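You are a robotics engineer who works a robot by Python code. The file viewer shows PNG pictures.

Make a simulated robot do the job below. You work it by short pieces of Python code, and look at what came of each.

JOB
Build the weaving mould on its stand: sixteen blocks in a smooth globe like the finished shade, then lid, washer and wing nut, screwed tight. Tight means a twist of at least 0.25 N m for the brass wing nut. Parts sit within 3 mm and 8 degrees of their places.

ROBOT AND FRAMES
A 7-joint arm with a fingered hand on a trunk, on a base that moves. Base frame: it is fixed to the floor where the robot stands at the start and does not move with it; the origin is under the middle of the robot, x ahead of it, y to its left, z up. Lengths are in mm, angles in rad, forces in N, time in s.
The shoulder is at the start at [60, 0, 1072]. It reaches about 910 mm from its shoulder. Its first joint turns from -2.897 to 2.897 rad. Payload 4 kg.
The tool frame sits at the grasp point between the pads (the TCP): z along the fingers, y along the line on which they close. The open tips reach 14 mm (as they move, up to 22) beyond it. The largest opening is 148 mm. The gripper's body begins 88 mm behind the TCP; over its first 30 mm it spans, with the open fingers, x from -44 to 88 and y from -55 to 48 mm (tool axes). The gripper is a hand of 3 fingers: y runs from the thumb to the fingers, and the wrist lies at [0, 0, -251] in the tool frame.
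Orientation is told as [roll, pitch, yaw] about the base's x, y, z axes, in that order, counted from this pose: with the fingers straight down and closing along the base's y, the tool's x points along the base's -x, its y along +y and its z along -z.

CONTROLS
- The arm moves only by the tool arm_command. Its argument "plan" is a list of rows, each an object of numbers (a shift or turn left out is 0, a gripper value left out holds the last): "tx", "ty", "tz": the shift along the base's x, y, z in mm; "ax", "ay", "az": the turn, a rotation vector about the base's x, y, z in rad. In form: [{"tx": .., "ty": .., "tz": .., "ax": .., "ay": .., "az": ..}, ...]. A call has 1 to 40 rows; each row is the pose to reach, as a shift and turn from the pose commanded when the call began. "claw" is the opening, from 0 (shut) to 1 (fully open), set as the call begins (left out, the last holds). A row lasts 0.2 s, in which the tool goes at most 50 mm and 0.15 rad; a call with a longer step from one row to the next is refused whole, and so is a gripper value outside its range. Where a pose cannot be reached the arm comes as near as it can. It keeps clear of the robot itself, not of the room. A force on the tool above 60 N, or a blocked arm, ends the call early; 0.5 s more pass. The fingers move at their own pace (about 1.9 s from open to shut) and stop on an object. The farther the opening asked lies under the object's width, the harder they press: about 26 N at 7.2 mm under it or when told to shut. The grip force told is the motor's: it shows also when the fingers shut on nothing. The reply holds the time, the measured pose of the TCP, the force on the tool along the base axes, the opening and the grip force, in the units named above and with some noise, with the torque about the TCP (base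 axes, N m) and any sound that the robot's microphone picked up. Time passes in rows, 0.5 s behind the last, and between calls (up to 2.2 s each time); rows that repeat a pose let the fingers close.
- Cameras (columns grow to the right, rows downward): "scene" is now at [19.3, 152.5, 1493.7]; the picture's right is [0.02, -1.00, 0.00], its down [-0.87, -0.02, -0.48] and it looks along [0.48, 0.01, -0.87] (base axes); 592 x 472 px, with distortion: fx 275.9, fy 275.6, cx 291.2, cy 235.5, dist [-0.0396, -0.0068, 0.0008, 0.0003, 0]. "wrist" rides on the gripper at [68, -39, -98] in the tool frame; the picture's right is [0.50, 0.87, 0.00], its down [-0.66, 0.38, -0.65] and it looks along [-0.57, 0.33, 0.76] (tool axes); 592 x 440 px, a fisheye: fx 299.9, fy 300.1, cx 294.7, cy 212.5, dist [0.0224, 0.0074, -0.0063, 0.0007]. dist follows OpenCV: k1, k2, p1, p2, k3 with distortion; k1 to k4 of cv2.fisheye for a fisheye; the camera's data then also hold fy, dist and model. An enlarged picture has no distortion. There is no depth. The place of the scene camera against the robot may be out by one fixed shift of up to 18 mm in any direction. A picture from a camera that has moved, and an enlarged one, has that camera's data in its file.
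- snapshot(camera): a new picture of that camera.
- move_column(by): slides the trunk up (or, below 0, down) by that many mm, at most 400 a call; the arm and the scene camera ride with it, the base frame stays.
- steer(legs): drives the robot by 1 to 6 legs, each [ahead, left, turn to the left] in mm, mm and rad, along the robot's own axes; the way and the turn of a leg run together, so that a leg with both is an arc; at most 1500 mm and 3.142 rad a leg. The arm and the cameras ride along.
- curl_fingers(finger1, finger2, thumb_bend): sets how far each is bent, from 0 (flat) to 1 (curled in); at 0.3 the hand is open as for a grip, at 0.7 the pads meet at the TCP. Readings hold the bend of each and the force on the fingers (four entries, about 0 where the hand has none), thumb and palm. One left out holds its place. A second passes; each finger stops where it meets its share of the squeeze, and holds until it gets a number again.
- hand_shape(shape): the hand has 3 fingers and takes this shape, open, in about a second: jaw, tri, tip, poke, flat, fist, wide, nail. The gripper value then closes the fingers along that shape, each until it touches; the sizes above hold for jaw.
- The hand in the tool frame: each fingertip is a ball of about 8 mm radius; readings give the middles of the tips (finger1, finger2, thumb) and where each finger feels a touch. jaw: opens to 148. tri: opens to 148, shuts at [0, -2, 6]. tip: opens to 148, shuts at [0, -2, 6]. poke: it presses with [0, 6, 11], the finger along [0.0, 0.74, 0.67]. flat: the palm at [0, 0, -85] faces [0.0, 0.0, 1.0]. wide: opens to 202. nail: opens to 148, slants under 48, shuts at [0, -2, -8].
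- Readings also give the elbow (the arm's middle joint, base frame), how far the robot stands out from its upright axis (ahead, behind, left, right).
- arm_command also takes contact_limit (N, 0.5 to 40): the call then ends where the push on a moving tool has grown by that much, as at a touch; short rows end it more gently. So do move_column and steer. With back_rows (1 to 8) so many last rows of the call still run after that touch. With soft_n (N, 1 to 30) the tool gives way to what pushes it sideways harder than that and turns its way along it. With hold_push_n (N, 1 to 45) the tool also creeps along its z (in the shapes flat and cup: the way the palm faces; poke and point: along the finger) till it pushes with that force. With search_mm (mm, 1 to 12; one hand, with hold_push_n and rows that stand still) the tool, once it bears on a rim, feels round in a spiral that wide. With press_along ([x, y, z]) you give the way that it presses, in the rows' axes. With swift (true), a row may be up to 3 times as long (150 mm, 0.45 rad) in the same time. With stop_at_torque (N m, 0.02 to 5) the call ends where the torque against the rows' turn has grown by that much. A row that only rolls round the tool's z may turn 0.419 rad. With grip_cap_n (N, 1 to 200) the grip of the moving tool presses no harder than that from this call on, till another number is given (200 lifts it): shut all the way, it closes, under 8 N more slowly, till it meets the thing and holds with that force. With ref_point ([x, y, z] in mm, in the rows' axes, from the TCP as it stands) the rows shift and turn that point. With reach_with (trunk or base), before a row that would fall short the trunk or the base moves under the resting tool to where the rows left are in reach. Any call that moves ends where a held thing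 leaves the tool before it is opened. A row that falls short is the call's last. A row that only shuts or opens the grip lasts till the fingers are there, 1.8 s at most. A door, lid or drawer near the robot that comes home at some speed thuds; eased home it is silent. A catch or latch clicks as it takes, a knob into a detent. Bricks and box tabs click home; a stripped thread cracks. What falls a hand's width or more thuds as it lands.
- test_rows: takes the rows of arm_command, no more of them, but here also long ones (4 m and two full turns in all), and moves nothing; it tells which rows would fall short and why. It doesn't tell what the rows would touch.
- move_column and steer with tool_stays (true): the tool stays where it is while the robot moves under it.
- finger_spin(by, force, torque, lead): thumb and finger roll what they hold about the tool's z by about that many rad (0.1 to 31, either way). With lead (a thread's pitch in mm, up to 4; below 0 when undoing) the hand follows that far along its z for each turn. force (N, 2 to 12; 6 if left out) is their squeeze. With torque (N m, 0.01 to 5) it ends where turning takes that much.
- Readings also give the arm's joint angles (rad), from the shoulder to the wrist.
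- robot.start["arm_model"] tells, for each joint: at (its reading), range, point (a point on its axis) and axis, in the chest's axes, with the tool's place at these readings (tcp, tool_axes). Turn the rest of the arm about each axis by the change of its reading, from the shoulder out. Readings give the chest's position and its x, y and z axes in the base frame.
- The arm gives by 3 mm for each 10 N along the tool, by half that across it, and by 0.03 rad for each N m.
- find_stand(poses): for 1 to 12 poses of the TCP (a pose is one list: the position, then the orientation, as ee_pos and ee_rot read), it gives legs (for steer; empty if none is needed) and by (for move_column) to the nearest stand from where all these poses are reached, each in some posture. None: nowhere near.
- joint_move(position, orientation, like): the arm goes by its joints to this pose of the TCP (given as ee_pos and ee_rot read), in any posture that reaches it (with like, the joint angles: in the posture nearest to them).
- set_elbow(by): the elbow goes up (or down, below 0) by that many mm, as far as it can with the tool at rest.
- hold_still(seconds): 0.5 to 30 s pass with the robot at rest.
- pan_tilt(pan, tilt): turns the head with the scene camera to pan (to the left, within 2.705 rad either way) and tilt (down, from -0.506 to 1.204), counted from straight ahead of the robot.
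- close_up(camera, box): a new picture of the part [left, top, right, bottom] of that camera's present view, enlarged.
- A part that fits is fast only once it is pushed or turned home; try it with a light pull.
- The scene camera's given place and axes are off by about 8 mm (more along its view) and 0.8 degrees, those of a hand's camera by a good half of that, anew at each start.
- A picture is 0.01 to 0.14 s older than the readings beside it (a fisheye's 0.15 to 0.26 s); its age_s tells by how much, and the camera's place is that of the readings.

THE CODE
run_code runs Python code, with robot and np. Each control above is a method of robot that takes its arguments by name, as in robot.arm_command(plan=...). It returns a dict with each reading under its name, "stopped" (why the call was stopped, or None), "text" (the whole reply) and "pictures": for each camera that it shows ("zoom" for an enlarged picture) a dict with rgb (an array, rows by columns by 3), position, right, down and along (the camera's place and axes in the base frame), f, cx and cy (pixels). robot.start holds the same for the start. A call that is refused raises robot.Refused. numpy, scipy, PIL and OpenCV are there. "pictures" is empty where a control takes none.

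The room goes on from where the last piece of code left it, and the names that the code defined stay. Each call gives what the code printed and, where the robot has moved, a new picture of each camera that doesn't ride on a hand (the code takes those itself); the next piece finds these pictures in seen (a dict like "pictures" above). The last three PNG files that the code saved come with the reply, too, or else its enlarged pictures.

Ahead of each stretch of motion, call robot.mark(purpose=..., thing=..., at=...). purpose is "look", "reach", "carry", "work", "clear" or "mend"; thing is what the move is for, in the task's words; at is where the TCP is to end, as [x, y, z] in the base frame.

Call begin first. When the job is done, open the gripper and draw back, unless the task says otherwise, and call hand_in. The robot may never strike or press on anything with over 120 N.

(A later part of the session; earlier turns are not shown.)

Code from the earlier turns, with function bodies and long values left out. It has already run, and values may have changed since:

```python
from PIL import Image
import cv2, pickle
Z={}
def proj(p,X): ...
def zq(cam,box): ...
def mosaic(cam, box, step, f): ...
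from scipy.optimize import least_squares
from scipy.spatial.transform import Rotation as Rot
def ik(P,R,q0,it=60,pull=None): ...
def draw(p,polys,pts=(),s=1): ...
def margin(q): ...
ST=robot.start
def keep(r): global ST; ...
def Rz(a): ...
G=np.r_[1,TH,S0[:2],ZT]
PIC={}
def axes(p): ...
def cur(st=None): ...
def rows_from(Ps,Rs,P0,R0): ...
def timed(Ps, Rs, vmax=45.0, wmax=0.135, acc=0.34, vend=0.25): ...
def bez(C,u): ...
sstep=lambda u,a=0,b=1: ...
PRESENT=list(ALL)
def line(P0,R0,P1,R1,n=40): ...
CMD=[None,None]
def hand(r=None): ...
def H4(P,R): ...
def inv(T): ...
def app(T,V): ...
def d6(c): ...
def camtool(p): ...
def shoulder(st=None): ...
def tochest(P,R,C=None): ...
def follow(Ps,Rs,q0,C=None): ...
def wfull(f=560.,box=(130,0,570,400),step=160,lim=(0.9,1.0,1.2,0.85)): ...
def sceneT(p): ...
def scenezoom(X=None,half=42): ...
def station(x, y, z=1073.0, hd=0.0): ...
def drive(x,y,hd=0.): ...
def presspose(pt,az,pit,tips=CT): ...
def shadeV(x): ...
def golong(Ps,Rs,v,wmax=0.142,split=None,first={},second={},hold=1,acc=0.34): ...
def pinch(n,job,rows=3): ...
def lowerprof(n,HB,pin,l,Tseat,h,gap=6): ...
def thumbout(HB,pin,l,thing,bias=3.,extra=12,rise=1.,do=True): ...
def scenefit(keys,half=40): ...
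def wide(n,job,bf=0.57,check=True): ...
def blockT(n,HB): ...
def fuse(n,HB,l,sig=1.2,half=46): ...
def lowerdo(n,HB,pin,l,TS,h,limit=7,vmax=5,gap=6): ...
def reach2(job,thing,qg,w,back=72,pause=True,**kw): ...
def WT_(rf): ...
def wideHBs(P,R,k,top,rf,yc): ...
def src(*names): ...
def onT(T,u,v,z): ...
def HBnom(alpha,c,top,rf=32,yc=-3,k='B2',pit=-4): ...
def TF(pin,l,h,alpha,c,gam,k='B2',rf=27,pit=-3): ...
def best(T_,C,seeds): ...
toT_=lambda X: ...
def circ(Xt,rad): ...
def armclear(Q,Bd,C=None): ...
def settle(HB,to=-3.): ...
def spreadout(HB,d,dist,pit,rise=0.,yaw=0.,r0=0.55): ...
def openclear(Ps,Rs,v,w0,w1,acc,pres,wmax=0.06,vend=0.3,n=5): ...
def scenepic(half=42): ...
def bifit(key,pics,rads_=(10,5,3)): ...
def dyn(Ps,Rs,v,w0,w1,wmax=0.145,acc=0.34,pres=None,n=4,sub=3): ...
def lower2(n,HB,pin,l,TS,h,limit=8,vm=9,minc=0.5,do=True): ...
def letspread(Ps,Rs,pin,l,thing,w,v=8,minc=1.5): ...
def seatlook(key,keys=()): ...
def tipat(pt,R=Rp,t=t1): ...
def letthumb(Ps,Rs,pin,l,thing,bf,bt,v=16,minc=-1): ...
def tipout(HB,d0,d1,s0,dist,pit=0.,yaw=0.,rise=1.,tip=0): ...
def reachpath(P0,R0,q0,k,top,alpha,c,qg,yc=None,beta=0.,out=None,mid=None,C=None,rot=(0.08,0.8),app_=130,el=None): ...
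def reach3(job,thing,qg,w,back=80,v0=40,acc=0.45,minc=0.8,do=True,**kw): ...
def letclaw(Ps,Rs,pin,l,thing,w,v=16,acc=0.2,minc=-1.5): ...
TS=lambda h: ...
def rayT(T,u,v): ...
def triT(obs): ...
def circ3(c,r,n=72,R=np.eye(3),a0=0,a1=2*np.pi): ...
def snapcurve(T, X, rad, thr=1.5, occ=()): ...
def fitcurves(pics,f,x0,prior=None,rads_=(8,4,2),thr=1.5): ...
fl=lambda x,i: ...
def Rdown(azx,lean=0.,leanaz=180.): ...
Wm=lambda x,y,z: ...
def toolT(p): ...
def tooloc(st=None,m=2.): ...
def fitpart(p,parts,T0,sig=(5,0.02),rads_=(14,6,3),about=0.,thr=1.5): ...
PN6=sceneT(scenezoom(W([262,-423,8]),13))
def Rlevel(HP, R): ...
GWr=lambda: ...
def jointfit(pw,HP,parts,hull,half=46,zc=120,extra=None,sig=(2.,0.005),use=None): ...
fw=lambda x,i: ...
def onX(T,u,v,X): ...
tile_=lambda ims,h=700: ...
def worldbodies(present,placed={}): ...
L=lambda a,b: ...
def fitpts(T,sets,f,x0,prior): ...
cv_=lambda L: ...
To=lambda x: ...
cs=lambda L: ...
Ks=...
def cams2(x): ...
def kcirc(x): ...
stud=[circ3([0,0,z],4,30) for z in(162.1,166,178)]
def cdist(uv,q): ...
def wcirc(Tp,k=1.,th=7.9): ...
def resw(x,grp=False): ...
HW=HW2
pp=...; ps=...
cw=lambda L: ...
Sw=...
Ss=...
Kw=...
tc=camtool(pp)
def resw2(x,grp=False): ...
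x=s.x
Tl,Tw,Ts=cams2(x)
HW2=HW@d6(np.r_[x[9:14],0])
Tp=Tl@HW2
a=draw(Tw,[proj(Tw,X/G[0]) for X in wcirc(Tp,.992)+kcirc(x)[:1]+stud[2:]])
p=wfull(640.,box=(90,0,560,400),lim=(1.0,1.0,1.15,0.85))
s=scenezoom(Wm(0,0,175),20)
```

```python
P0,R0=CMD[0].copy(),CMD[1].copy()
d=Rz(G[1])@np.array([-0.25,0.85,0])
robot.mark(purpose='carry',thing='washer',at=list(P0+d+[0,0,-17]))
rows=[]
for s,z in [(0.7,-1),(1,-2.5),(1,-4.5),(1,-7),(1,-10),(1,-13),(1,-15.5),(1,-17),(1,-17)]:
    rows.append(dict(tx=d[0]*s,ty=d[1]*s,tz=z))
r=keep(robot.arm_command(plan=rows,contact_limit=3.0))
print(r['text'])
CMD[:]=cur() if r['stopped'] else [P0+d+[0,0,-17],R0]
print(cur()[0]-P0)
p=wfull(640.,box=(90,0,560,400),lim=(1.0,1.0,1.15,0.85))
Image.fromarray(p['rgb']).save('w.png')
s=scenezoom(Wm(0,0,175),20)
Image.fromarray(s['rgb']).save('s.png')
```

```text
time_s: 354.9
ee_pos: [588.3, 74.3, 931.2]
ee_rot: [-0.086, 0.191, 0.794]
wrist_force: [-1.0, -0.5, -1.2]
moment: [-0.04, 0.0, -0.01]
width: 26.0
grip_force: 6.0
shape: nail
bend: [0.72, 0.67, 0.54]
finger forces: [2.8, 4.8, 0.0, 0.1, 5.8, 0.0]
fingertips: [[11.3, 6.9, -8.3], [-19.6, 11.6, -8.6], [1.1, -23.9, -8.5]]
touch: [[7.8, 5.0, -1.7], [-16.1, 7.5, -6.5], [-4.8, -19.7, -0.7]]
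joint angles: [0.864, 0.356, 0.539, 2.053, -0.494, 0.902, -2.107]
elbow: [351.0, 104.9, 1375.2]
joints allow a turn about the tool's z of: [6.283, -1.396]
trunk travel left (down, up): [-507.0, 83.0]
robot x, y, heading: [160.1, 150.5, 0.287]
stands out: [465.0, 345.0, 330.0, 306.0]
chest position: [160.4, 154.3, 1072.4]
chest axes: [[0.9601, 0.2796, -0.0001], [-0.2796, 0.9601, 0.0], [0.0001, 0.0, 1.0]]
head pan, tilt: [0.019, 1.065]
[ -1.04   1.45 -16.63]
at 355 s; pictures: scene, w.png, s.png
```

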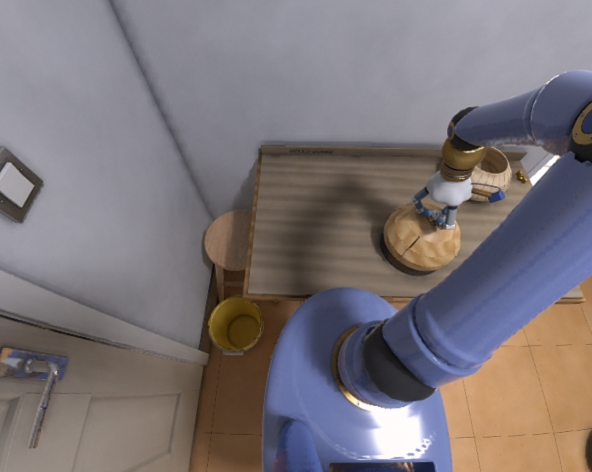

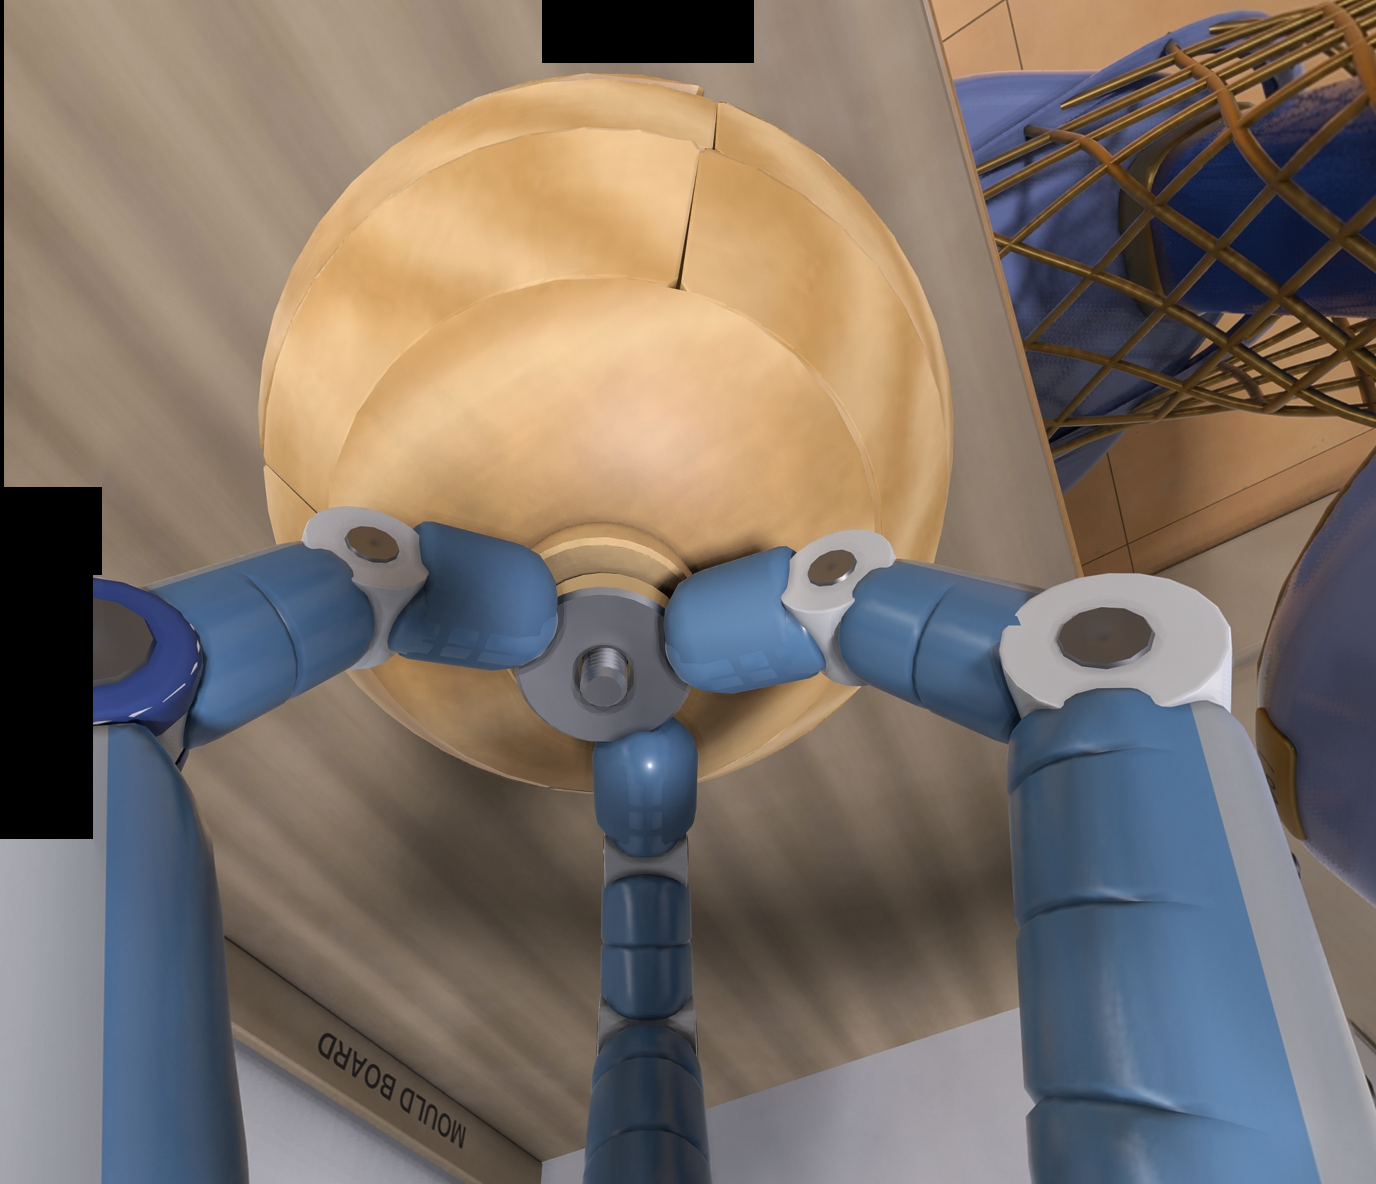

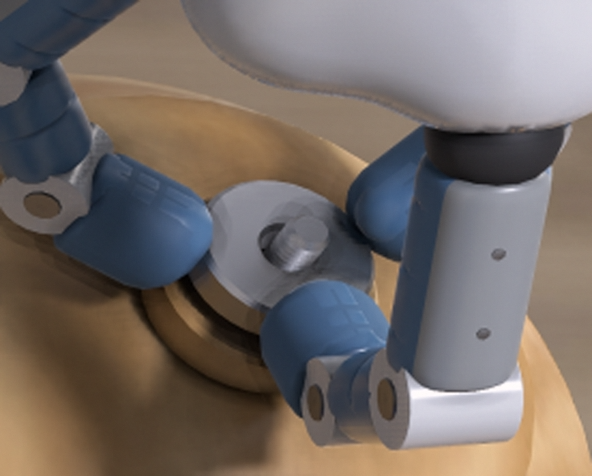

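```python
s=scenezoom(Wm(270,-435,10),10)
Image.fromarray(s['rgb']).save('s.png')
print({k:v for k,v in s.items() if k!='rgb'})
Image.fromarray(PN6['rgb']).save('n6.png')
s2=scenezoom(Wm(270,-380,10),50)
Image.fromarray(s2['rgb']).save('s2.png')
print([k for k in Z], [k for k in PIC])
```

```text
{'position': array([ 136.2,  304.8, 1493.7]), 'right': array([ 0.3 , -0.95,  0.  ]), 'down': array([-0.84, -0.26, -0.48]), 'along': array([ 0.46,  0.14, -0.87]), 'f': 3613.0, 'cx': -2795.4, 'cy': 1028.8, 'age_s': 0.038}
['w_stand', 'w_left', 'w_right', 's_stand', 's_left', 's_right', 't1', 't2', 't3', 's_tl', 's_tr', 'w_lid', 'S0', 'W0', 't4', 'S1', 'W1', 'W2', 'W3', 'W4', 'W5', 'S2', 'W6', 'W7', 'W8', 'W9', 'W10', 'W11', 'W12', 'W13', 'W14', 'W15', 'S3', 'W16', 'W17', 'W18', 'W19', 'W20', 'W21', 'W22', 'W23', 'W24', 'W25', 'W26', 'W27', 'W28', 'W29', 'W30', 'W31', 'W32', 'W33', 'W34', 'W35', 'W36', 'W37', 'W38', 'W39', 'S5', 'W40', 'W41', 'W42', 'W43', 'W44', 'W45', 'W46', 'W47', 'W48', 'W49', 'W50', 'W51', 'W52', 'W53', 'W54', 'W55', 'W56', 'W57', 'W58', 'W59', 'W60', 'W61', 'W62', 'W63', 'W64', 'W65', 'W66', 'W67', 'W68', 'W69', 'W70', 'W71', 'W72', 'W73', 'W74', 'W75', 'W76', 'W77', 'W78', 'W79', 'W80', 'W81', 'W82', 'W83', 'W84', 'W85', 'S6', 'W86'] ['S0', 'W0', 'S1', 'W1', 'W2', 'W3', 'W4', 'W5', 'W6', 'W7', 'W8', 'W9', 'W10', 'W11', 'W12', 'W13', 'W14', 'W15', 'S3', 'W16', 'W17', 'W18', 'W19', 'W20', 'W21', 'W22', 'W23', 'W24', 'W25', 'W26', 'W27', 'W28', 'W29', 'W30', 'W31', 'W32', 'W33', 'W34', 'W35', 'W36', 'W37', 'W38', 'W39', 'S5', 'W40', 'W41', 'W42', 'W43', 'W44', 'W45', 'W46', 'W47', 'W48', 'W49', 'W50', 'W51', 'W52', 'W53', 'W54', 'W55', 'W56', 'W57', 'W58', 'W59', 'W60', 'W61', 'W62', 'W63', 'W64', 'W65', 'W66', 'W67', 'W68', 'W69', 'W70', 'W71', 'W72', 'W73',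 'W74', 'W75', 'W76', 'W77', 'W78', 'W79', 'W80', 'W81', 'W82', 'W83', 'W84', 'W85', 'S6', 'W86']
at 355 s; pictures: s.png, n6.png, s2.png
```

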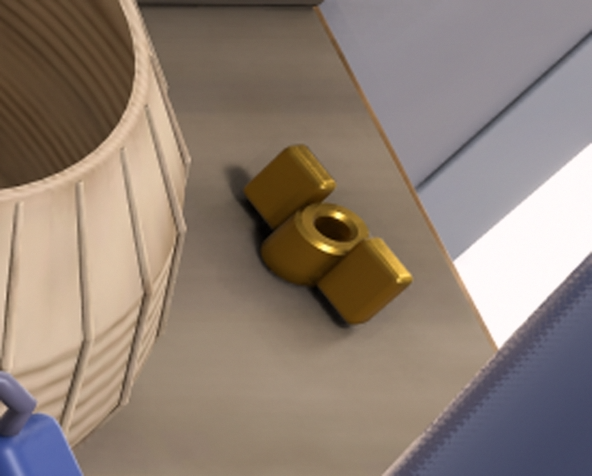

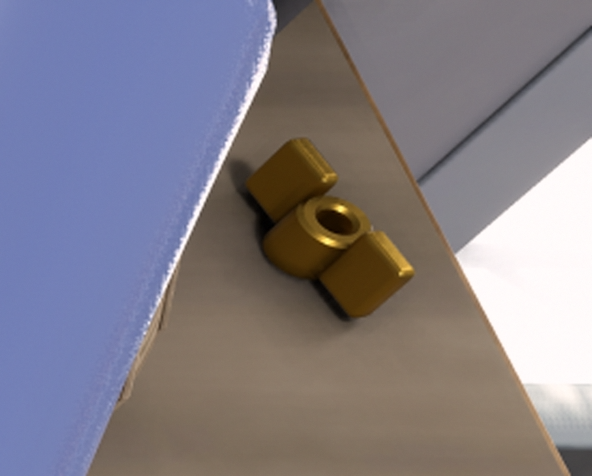

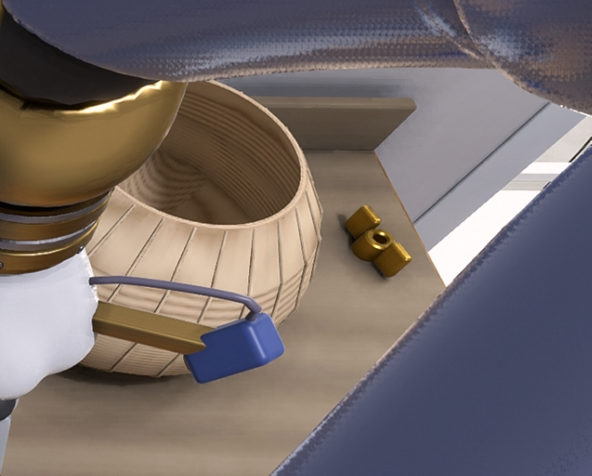

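```python
TN=sceneT(s)
from scipy.spatial import ConvexHull
from scipy.optimize import least_squares, minimize
def rbox(x0,x1,t,z0,z1,r=1.5):
    sp=np.array([[np.cos(a)*np.cos(b),np.sin(a)*np.cos(b),np.sin(b)] for a in np.linspace(0,2*np.pi,12,endpoint=False) for b in np.linspace(-np.pi/2,np.pi/2,7)])*r
    C=np.array([[x,y,z] for x in (x0+r,x1-r) for y in (-t/2+r,t/2-r) for z in (z0+r,z1-r)])
    return (C[:,None]+sp[None]).reshape(-1,3)
def nutparts(g):
    rh,hh,x0,x1,t,z0,z1=g
    hub=np.vstack([circ3([0,0,0],rh-1,48),circ3([0,0,1],rh,48),circ3([0,0,hh-1.2],rh,48),circ3([0,0,hh],rh-1.2,48)])
    return [hub,rbox(x0,x1,t,z0,z1),rbox(-x1,-x0,t,z0,z1)]
def nutpolys(T,Tn,g):
    o=[]
    for X in nutparts(g):
        q=proj(T,app(Tn,X)/G[0]);o.append(q[ConvexHull(q).vertices])
    return o
def brass(a):
    a=a.astype(float);return (a[...,0]-a[...,2])/(a[...,0]+a[...,2]+10)
m=brass(s['rgb'])
Image.fromarray((np.clip(m,0,1)*255).astype(np.uint8)).save('m.png')
def silh(T,Tn,g,shape,ss=4):
    im=np.zeros((shape[0]*ss,shape[1]*ss),np.uint8)
    for H in nutpolys(T,Tn,g): cv2.fillConvexPoly(im,np.round(((H+0.5)*ss-0.5)*16).astype(np.int32),255,cv2.LINE_8,4)
    return cv2.resize(im,(shape[1],shape[0]),interpolation=cv2.INTER_AREA)/255.
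mask=(m>0.40).astype(np.uint8);mask[:120]=0;mask[350:]=0;mask[:,:225]=0;mask[:,430:]=0
cs,_=cv2.findContours(mask,cv2.RETR_EXTERNAL,cv2.CHAIN_APPROX_NONE);c=max(cs,key=len)[:,0].astype(float)
def sdf(H,q):
    H32=H.astype(np.float32).reshape(-1,1,2)
    return np.array([-cv2.pointPolygonTest(H32,(float(a),float(b)),True) for a,b in q])
def resn(x):
    Tn=H4([x[0],x[1],0],Rz(x[2]));Hs=nutpolys(TN,Tn,x[3:])
    d=np.min([sdf(H,c[::4]) for H in Hs],0)
    hc=proj(TN,app(Tn,np.array([[0,0,x[4]]]))/G[0])[0]-[333,227]
    return np.r_[d,hc*2]
x0=np.array([270,-435,0.2,11,18,10,32,8,4,28.])
o=least_squares(resn,x0,loss='soft_l1',diff_step=1e-3,x_scale=[1,1,.02,1,1,1,1,1,1,1]);xn=o.x;print(xn,np.degrees(xn[2]),np.sqrt(np.mean(o.fun**2)))
Image.fromarray(draw(s,nutpolys(TN,H4([xn[0],xn[1],0],Rz(xn[2])),xn[3:]),s=2)).save('s.png')
```

```text
[ 277.48 -443.03    0.22   -7.38   12.8     8.43   23.59    0.39   15.8     4.81] 12.844898022293778 0.7902032767108846
at 355 s; pictures: m.png, s.png
```

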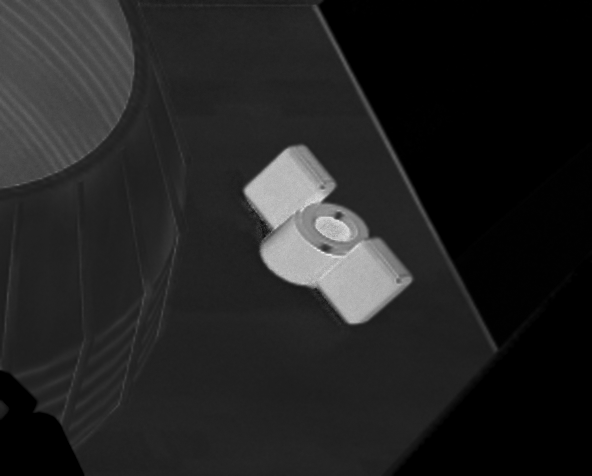

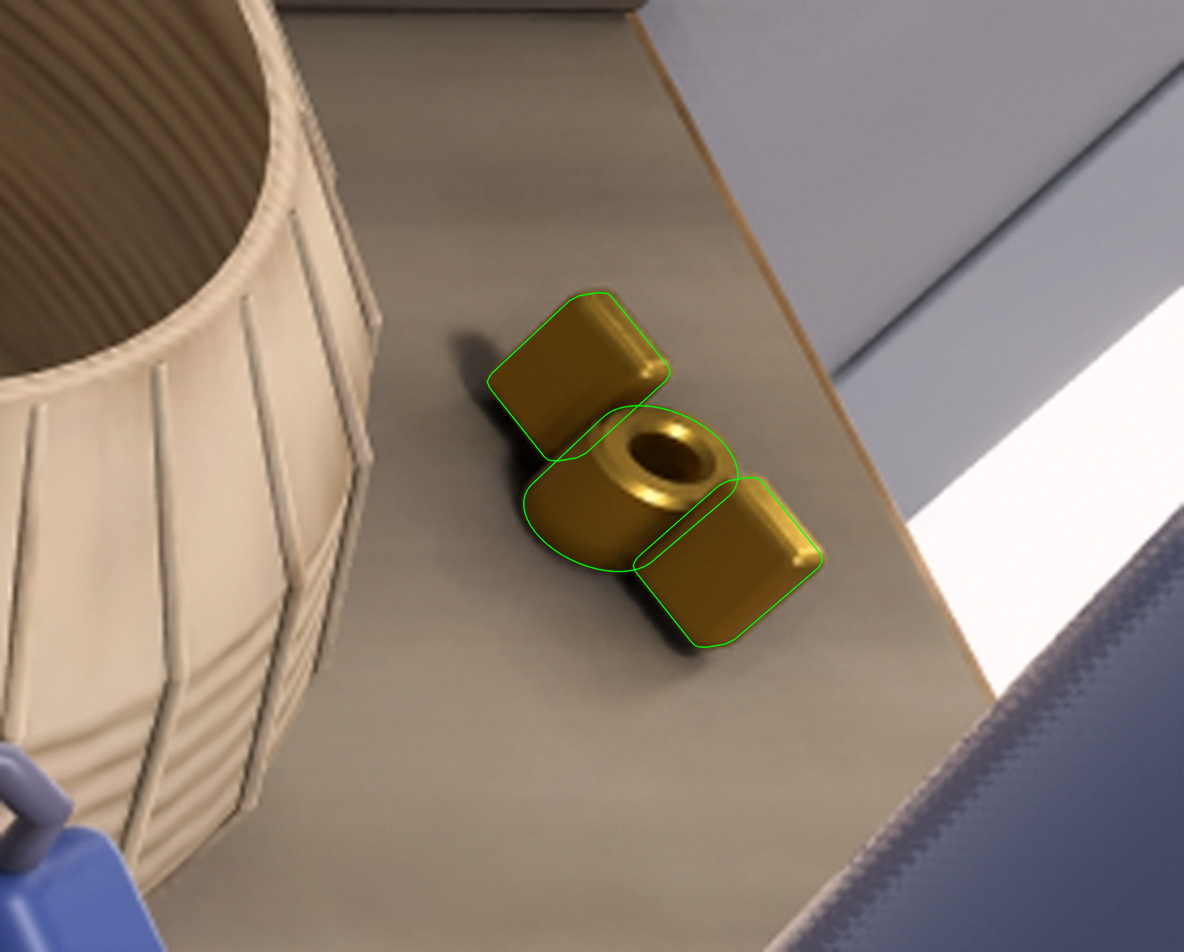

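```python
GN=np.array([8.3,12.8,8.4,23.6,5.6,1.8,18.8]);TNUT=H4([277.5,-443,0],Rz(np.radians(12.8)))
print([(j['range']) for j in robot.start['arm_model']['joints']] if 'joints' in robot.start['arm_model'] else robot.start['arm_model'])
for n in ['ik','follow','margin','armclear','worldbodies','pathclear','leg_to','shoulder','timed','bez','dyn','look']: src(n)
pf=mosaic('scene',(330,120,592,472),150,600.)
Image.fromarray(pf['rgb']).save('f.png')
TF=sceneT(pf);print(pf['rgb'].shape)
for k in ['S0','S1','S3','S5','S6']:
    if k in PIC: print(k,PIC[k]['T']['position']*G[0])
```

```text
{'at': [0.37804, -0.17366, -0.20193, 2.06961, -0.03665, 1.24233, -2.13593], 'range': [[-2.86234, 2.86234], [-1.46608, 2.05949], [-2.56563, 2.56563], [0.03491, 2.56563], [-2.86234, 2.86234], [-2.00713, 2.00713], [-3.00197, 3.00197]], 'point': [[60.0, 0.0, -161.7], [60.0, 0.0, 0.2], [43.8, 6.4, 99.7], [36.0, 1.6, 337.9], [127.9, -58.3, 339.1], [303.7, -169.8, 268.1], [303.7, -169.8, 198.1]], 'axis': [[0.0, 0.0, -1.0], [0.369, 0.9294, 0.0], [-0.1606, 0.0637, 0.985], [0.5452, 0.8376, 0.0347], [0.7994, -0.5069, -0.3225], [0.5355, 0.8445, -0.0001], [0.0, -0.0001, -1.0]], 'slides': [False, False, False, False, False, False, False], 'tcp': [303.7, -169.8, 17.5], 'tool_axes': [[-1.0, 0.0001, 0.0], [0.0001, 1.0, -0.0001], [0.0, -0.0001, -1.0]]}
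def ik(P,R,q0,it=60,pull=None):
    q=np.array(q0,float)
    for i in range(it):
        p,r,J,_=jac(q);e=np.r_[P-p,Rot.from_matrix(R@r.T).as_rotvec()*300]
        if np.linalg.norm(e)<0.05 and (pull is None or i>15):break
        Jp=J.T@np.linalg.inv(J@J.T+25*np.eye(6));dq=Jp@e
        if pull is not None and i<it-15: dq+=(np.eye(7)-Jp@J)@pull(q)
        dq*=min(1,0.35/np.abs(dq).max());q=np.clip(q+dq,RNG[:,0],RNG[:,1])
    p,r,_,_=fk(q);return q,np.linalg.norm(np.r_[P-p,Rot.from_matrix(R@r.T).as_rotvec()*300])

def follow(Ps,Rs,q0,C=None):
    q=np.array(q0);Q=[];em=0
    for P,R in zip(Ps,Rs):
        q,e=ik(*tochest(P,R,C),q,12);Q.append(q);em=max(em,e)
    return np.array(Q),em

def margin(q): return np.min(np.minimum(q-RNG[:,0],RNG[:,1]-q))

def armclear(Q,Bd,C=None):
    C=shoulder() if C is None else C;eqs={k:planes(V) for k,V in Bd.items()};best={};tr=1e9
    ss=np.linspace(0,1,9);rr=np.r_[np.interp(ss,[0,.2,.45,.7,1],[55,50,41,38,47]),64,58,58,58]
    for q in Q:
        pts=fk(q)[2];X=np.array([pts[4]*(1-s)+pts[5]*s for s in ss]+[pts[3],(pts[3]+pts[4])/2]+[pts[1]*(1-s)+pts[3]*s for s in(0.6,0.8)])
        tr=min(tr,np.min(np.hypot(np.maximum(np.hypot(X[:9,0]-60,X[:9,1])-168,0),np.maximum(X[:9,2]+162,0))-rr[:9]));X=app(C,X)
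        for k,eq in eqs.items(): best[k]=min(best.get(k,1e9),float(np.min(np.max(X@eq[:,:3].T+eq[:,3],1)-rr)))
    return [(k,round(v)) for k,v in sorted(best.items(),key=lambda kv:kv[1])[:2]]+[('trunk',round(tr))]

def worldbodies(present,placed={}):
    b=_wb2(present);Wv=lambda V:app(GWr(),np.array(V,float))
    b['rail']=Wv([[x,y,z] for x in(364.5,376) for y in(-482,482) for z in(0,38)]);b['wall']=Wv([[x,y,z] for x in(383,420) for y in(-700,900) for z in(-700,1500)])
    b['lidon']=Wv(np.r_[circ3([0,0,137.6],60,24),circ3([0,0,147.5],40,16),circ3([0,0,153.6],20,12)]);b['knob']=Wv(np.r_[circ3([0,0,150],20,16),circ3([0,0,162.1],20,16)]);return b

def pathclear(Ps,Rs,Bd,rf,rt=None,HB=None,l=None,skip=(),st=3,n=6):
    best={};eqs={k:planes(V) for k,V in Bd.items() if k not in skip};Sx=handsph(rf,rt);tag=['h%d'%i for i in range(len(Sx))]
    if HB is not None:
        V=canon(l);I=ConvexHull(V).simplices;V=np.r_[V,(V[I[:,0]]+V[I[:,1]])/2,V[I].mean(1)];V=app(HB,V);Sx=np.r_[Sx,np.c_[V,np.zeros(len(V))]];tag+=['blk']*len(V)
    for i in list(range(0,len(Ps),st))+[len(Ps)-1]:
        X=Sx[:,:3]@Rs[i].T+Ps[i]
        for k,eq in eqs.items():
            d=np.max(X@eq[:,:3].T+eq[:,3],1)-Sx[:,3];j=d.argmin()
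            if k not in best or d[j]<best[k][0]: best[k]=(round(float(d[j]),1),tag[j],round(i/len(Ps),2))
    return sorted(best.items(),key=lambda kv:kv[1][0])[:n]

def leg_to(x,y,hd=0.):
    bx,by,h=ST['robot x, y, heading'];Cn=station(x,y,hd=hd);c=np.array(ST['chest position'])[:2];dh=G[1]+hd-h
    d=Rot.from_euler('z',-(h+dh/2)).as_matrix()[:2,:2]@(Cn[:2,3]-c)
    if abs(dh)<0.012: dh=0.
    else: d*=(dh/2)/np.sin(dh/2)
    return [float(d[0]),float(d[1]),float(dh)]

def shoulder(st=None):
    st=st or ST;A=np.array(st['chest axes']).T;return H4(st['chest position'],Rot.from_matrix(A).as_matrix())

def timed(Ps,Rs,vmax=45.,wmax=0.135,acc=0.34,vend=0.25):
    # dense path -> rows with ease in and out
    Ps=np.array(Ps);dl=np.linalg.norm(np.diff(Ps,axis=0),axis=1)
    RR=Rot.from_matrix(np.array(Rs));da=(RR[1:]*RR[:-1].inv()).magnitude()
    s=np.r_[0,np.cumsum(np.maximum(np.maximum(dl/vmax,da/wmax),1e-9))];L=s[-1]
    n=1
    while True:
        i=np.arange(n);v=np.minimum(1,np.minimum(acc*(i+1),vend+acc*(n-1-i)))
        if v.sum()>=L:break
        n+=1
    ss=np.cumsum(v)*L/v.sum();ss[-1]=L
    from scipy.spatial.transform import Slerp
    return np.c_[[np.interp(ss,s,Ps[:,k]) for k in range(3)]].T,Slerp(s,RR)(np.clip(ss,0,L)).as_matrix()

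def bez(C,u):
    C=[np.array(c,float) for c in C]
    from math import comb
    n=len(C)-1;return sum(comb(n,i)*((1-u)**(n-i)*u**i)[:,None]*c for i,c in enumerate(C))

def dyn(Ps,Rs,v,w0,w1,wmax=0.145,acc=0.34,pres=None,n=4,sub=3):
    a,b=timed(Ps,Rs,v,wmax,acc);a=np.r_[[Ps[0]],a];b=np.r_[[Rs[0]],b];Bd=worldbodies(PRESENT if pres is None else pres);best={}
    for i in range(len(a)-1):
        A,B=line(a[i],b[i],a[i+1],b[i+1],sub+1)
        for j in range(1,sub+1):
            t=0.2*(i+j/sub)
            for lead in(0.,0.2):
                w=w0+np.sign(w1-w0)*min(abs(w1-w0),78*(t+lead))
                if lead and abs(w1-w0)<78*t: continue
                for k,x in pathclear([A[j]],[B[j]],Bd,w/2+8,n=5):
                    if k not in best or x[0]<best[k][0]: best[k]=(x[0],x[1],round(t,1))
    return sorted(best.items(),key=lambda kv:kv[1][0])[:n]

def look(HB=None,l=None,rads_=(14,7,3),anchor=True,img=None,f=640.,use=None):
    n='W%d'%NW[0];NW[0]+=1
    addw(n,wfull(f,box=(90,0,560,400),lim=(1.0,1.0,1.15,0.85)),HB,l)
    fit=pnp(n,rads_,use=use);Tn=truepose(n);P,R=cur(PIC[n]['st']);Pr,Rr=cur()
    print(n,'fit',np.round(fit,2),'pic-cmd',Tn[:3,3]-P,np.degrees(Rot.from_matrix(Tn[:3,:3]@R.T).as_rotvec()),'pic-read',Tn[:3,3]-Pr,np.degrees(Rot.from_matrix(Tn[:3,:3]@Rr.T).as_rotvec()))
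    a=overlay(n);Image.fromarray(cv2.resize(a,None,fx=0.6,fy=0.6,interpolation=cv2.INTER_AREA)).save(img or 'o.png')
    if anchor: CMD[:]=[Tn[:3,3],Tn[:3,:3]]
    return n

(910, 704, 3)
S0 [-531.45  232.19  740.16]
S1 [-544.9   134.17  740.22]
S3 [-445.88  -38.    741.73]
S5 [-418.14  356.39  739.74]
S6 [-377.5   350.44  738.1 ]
at 355 s; pictures: f.png
```

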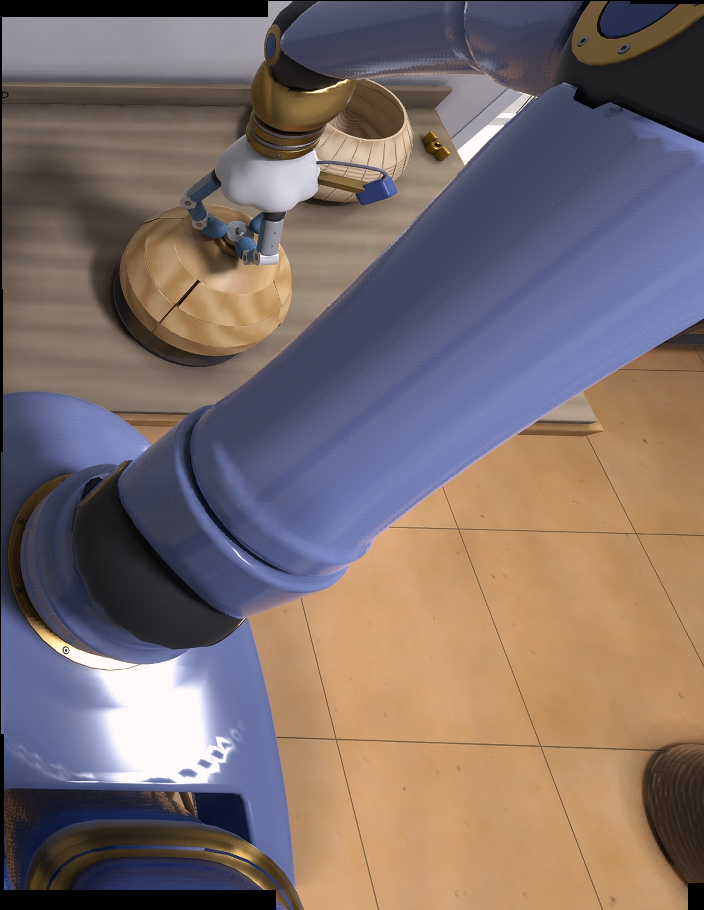

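```python
for z in (-761,-600,-450,-300):
    print(z,[onT(TF,u,v,z).round(0) for u,v in [(643,795),(690,743),(690,880)]])
p0=robot.start['pictures']['scene']
Image.fromarray(p0['rgb']).resize((1184,944),Image.BICUBIC).save('s0.png')
pz=zq('scene',[520,380,592,472]);Image.fromarray(pz['rgb']).save('f.png')
for k in ['S1','S2','S3','S5']: print(k,Z[k]['rgb'].shape,Z[k]['position'],Z[k]['cx'],Z[k]['cy'],Z[k]['f'])
```

```text
-761 [array([ -658., -1050.,  -761.]), array([ -574., -1188.,  -761.]), array([ -778., -1069.,  -761.])]
-600 [array([-628., -900., -600.]), array([ -553., -1023.,  -600.]), array([-735., -917., -600.])]
-450 [array([-600., -760., -450.]), array([-534., -869., -450.]), array([-695., -775., -450.])]
-300 [array([-572., -620., -300.]), array([-514., -715., -300.]), array([-655., -633., -300.])]
S1 (1224, 1950, 3) [  32.4   55.  1493.7] 539.105613701237 803.7013237373088 1600.0
S2 (476, 592, 3) [  31.8   56.  1493.8] -8.4 537.9 1622.4
S3 (1131, 1821, 3) [ 172.5  -83.3 1494.4] 881.5806246016572 615.6238878211972 1300.0
S5 (1159, 1407, 3) [  93.9  302.4 1493.1] 219.89653529371728 606.2041360907272 1300.0
at 355 s; pictures: s0.png, f.png
```

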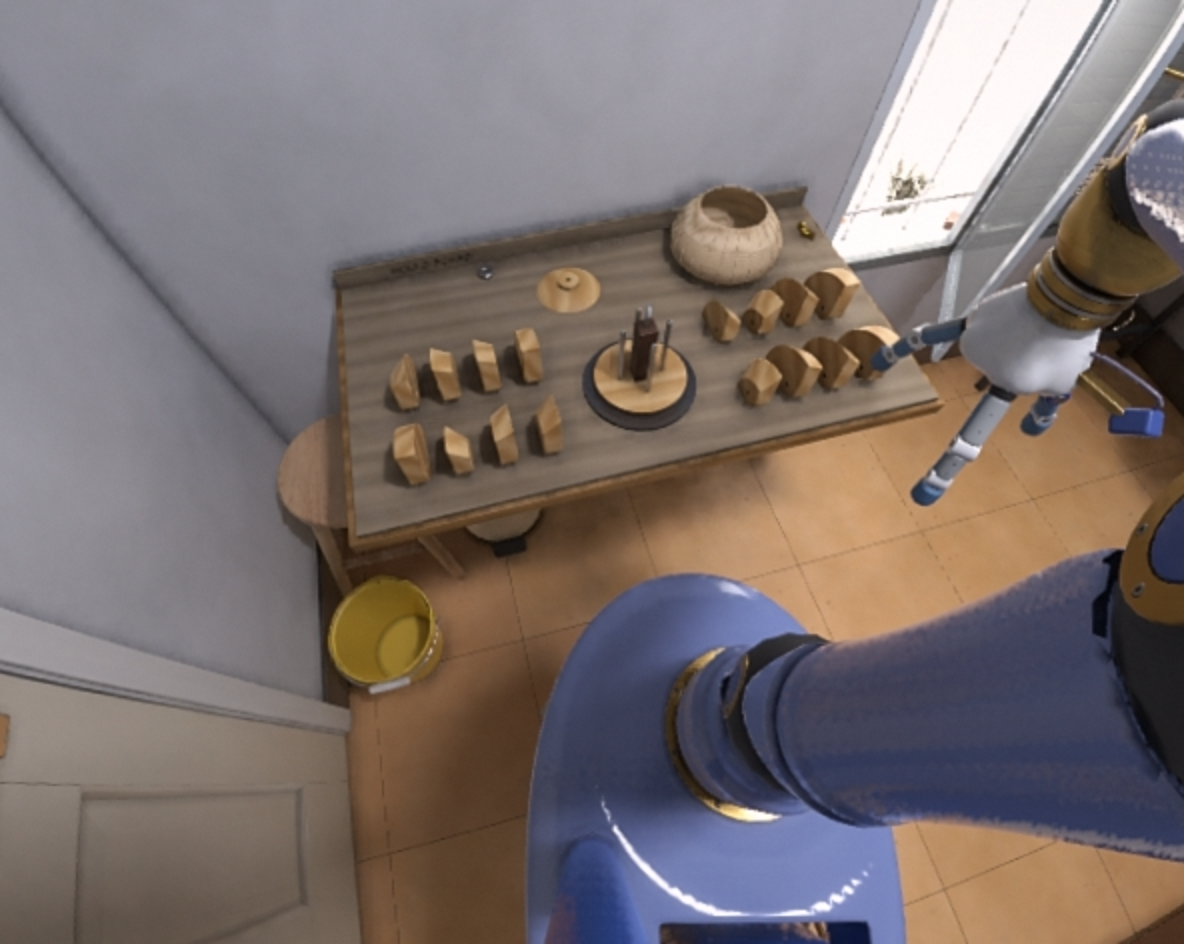

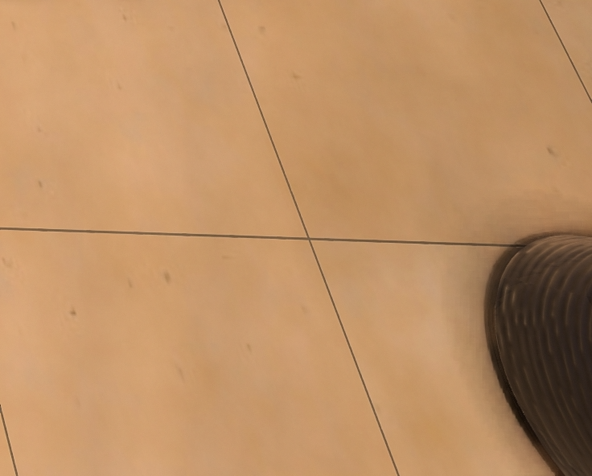

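```python
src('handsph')
Rn=Rdown(192.8);q0=np.array(ST['joint angles'])
Bd=worldbodies(PRESENT)
zc=shoulder()[2,3]
for y in (-250,-280,-310,-340,-370):
    C=station(-340,y,zc)
    Pst=Wm(0,y-194,225)
    qs,_=ik(*tochest(Wm(0,0,225),Rn),q0)
    Ps,Rs=line(Pst,Rn,Wm(277.5,-443,80),Rn);P2,R2=line(Ps[-1],Rn,Wm(277.5,-443,16),Rn,10)
    Q,e=follow(Ps+P2,Rs+R2,qs,C);print(y,round(e,1),Q[-1],round(margin(Q[-1]),2),armclear(Q[::5],Bd,C))
    Ps,Rs=line(Wm(277.5,-443,200),Rn,Wm(0,0,200),Rn);Q,e=follow(Ps,Rs,Q[-1],C);print('    stud',round(e,1),Q[-1])
```

```text
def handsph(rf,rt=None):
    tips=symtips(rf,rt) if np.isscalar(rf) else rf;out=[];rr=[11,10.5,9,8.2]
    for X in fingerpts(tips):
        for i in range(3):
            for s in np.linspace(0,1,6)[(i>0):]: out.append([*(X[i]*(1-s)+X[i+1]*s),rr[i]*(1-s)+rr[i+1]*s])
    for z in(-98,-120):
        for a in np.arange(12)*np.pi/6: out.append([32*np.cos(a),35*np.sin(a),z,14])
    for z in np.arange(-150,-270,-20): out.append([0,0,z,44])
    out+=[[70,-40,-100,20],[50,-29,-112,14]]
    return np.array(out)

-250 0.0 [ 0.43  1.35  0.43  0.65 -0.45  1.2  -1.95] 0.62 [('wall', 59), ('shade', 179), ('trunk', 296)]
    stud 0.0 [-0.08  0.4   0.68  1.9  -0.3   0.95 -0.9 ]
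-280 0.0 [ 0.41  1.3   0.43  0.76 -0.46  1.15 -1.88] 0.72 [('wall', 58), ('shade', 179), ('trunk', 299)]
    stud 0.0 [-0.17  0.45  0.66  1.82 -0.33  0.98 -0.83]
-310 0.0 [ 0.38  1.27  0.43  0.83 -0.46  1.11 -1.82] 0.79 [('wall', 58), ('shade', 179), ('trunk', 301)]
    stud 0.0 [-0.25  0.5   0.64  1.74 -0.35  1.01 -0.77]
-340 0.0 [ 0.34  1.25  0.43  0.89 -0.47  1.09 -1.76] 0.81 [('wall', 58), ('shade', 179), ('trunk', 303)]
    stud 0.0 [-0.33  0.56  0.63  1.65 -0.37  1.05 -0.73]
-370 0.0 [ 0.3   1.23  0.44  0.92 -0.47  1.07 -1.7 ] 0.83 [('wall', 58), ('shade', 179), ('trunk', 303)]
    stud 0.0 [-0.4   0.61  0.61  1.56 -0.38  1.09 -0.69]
at 355 s; pictures: none, as the robot has not moved
```

```python
P0,R0=CMD[0].copy(),CMD[1].copy()
P1=Wm(-8,-12,232)
robot.mark(purpose='clear',thing='washer',at=list(P1))
u=np.linspace(0,1,60)
Ps=bez([P0+[0,0,-1],P0+[0,0,25],P1-[0,0,15],P1],u)
v=Rot.from_matrix(Rn@R0.T).as_rotvec()
Rs=[Rot.from_rotvec(v*sstep(np.clip((x-0.15)/0.85,0,1))).as_matrix()@R0 if True else 0 for x in u] if sstep.__code__.co_argcount==1 else [Rot.from_rotvec(v*sstep(x,0.15,1)).as_matrix()@R0 for x in u]
a,b=timed(Ps,Rs,20.,0.12)
rows=[dict(tz=-0.7),dict(tz=-1.),dict(tz=-1.)]+rows_from(a,b,P0,R0)
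r=keep(robot.arm_command(plan=rows,claw=45/148))
print(r['stopped'],len(rows),r['text'])
CMD[:]=[P1,Rn] if not r['stopped'] else cur()
p=wfull(640.,box=(90,0,560,400),lim=(1.0,1.0,1.15,0.85))
Image.fromarray(p['rgb']).save('w.png')
s=scenezoom(Wm(0,0,165),16)
T=sceneT(s)
Image.fromarray(draw(s,[proj(T,X/G[0]) for X in wcirc(H4([0,0,162.1],np.eye(3)),0.992)+[circ3([0,0,178.2],3.95,60),circ3([0,0,161.1],19.8,60)]],s=2)).save('s.png')
```

```text
None 10 time_s: 358.2
ee_pos: [592.5, 62.6, 991.8]
ee_rot: [0.001, 0.0, 0.499]
wrist_force: [-0.3, -0.3, -0.1]
moment: [0.0, -0.02, -0.02]
width: 46.9
grip_force: 0.0
shape: nail
bend: [0.62, 0.62, 0.51]
finger forces: [0.0, 0.0, 0.0, 0.1, 0.0, 0.0]
fingertips: [[26.7, 15.1, -8.9], [-26.3, 14.7, -7.6], [-0.4, -31.3, -7.7]]
joint angles: [1.051, 0.227, 0.55, 1.972, -0.14, 0.981, -2.22]
elbow: [306.4, 110.4, 1392.9]
joints allow a turn about the tool's z of: [5.411, -1.745]
trunk travel left (down, up): [-507.0, 83.0]
robot x, y, heading: [160.1, 150.5, 0.287]
stands out: [455.0, 345.0, 330.0, 306.0]
chest position: [160.3, 154.4, 1072.4]
chest axes: [[0.9601, 0.2796, 0.0], [-0.2796, 0.9601, 0.0], [0.0, 0.0001, 1.0]]
head pan, tilt: [0.019, 1.065]
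at 358 s; pictures: scene, w.png, s.png
```

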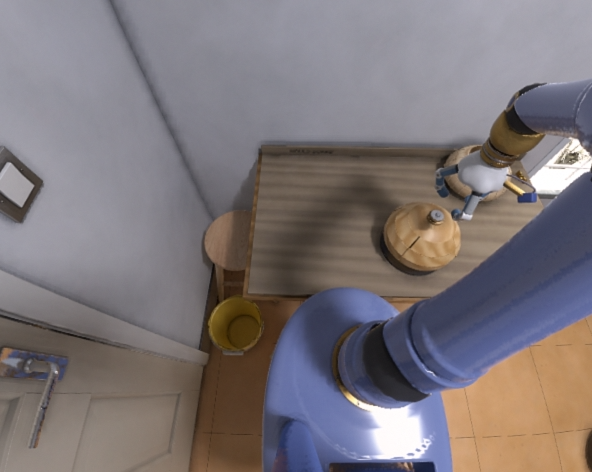

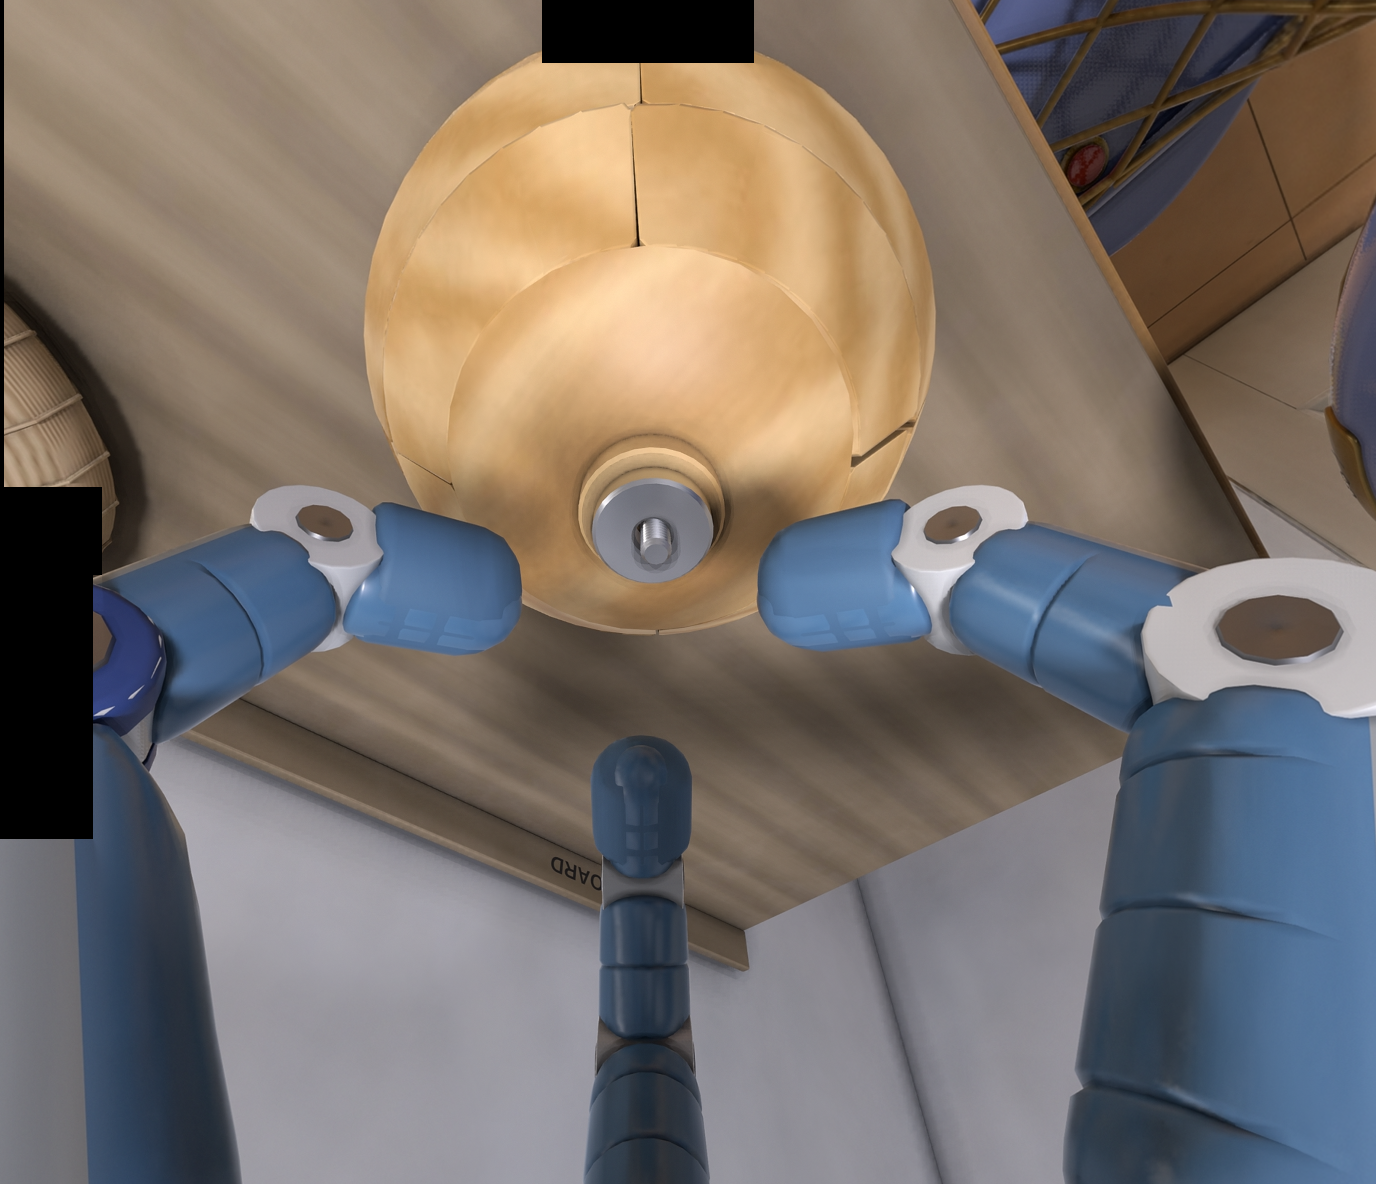

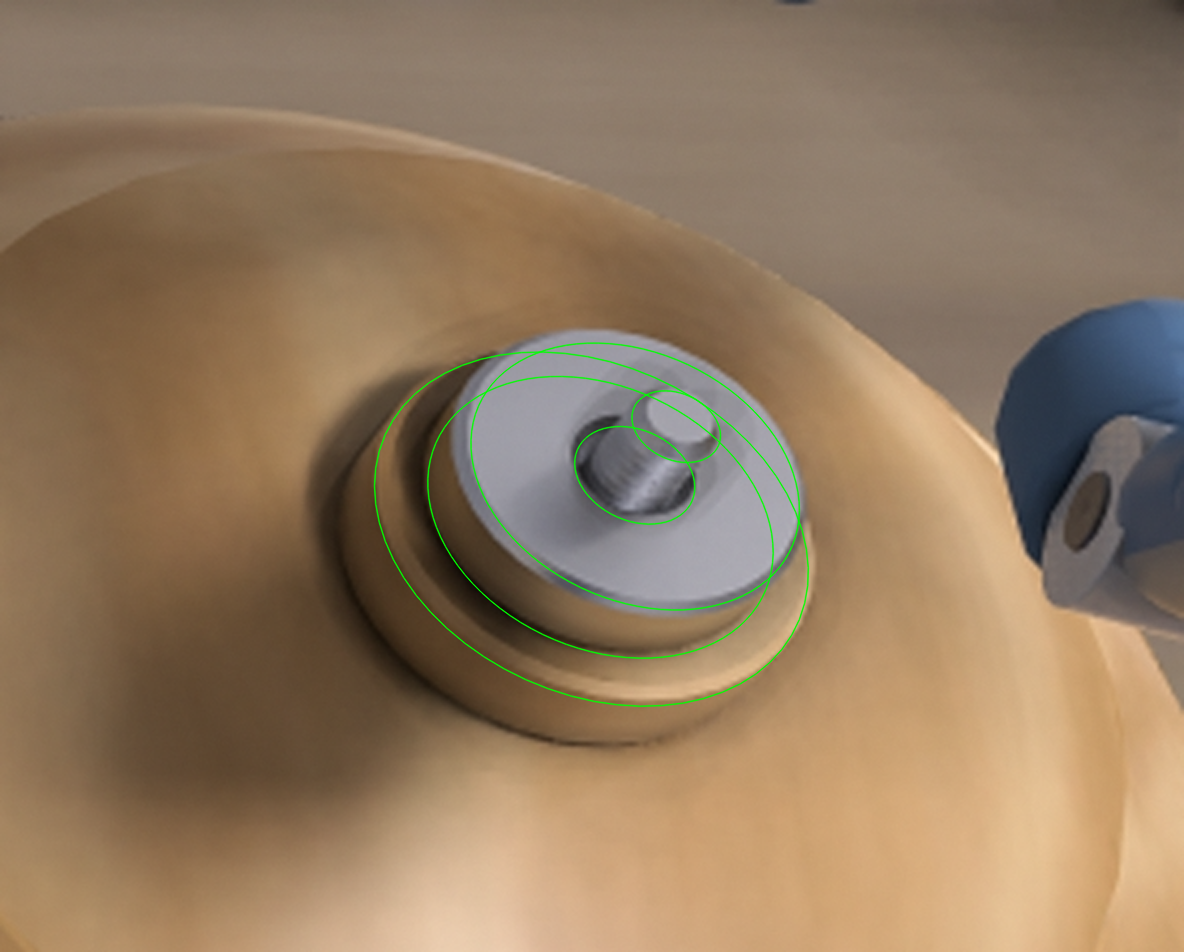

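```python
c=robot.snapshot(camera='wrist')['pictures']['wrist']
pw=zq('wrist',[281,196,311,226]);PSTUD=pw
Image.fromarray(pw['rgb']).save('stud.png');print({k:v for k,v in pw.items() if k!='rgb'})
robot.mark(purpose='reach',thing='wing nut',at=list(Wm(277.5,-443,16)))
keep(robot.hand_shape(shape='jaw'))
drive(-341,-290)
print(ST['text'])
p=robot.snapshot(camera='scene')['pictures']['scene']
Image.fromarray(p['rgb']).resize((1184,944),Image.BICUBIC).save('s0.png')
```

```text
{'position': array([ 550.5,   -5.7, 1090.3]), 'right': array([-0.85,  0.52,  0.  ]), 'down': array([0.4 , 0.65, 0.65]), 'along': array([ 0.34,  0.56, -0.76]), 'f': 2208.4, 'cx': 285.9, 'cy': 306.7, 'age_s': 0.199}
None 362.5 shoulder [-342.57 -289.06  310.23] [462.0, 345.0, 331.0, 314.0] [287.3, -311.1, 0.276]
time_s: 362.5
ee_pos: [718.5, -405.2, 992.4]
ee_rot: [0.002, -0.001, 0.489]
wrist_force: [0.1, 0.3, -0.2]
moment: [-0.01, -0.02, 0.02]
width: 147.7
grip_force: 0.0
shape: jaw
bend: [0.3, 0.3, 0.3]
finger forces: [0.0, 0.0, 0.0, 0.0, 0.0, 0.0]
fingertips: [[70.5, 41.2, 6.0], [-71.4, 41.0, 6.8], [0.1, -82.0, 5.6]]
joint angles: [1.051, 0.227, 0.55, 1.972, -0.14, 0.981, -2.222]
elbow: [433.7, -358.1, 1392.9]
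trunk travel left (down, up): [-507.0, 83.0]
robot x, y, heading: [287.3, -311.1, 0.276]
stands out: [462.0, 345.0, 331.0, 314.0]
chest position: [287.4, -311.6, 1071.2]
chest axes: [[0.9628, 0.2701, 0.0001], [-0.2701, 0.9628, -0.0003], [-0.0001, 0.0002, 1.0]]
head pan, tilt: [0.019, 1.065]
at 363 s; pictures: scene, stud.png, s0.png
```

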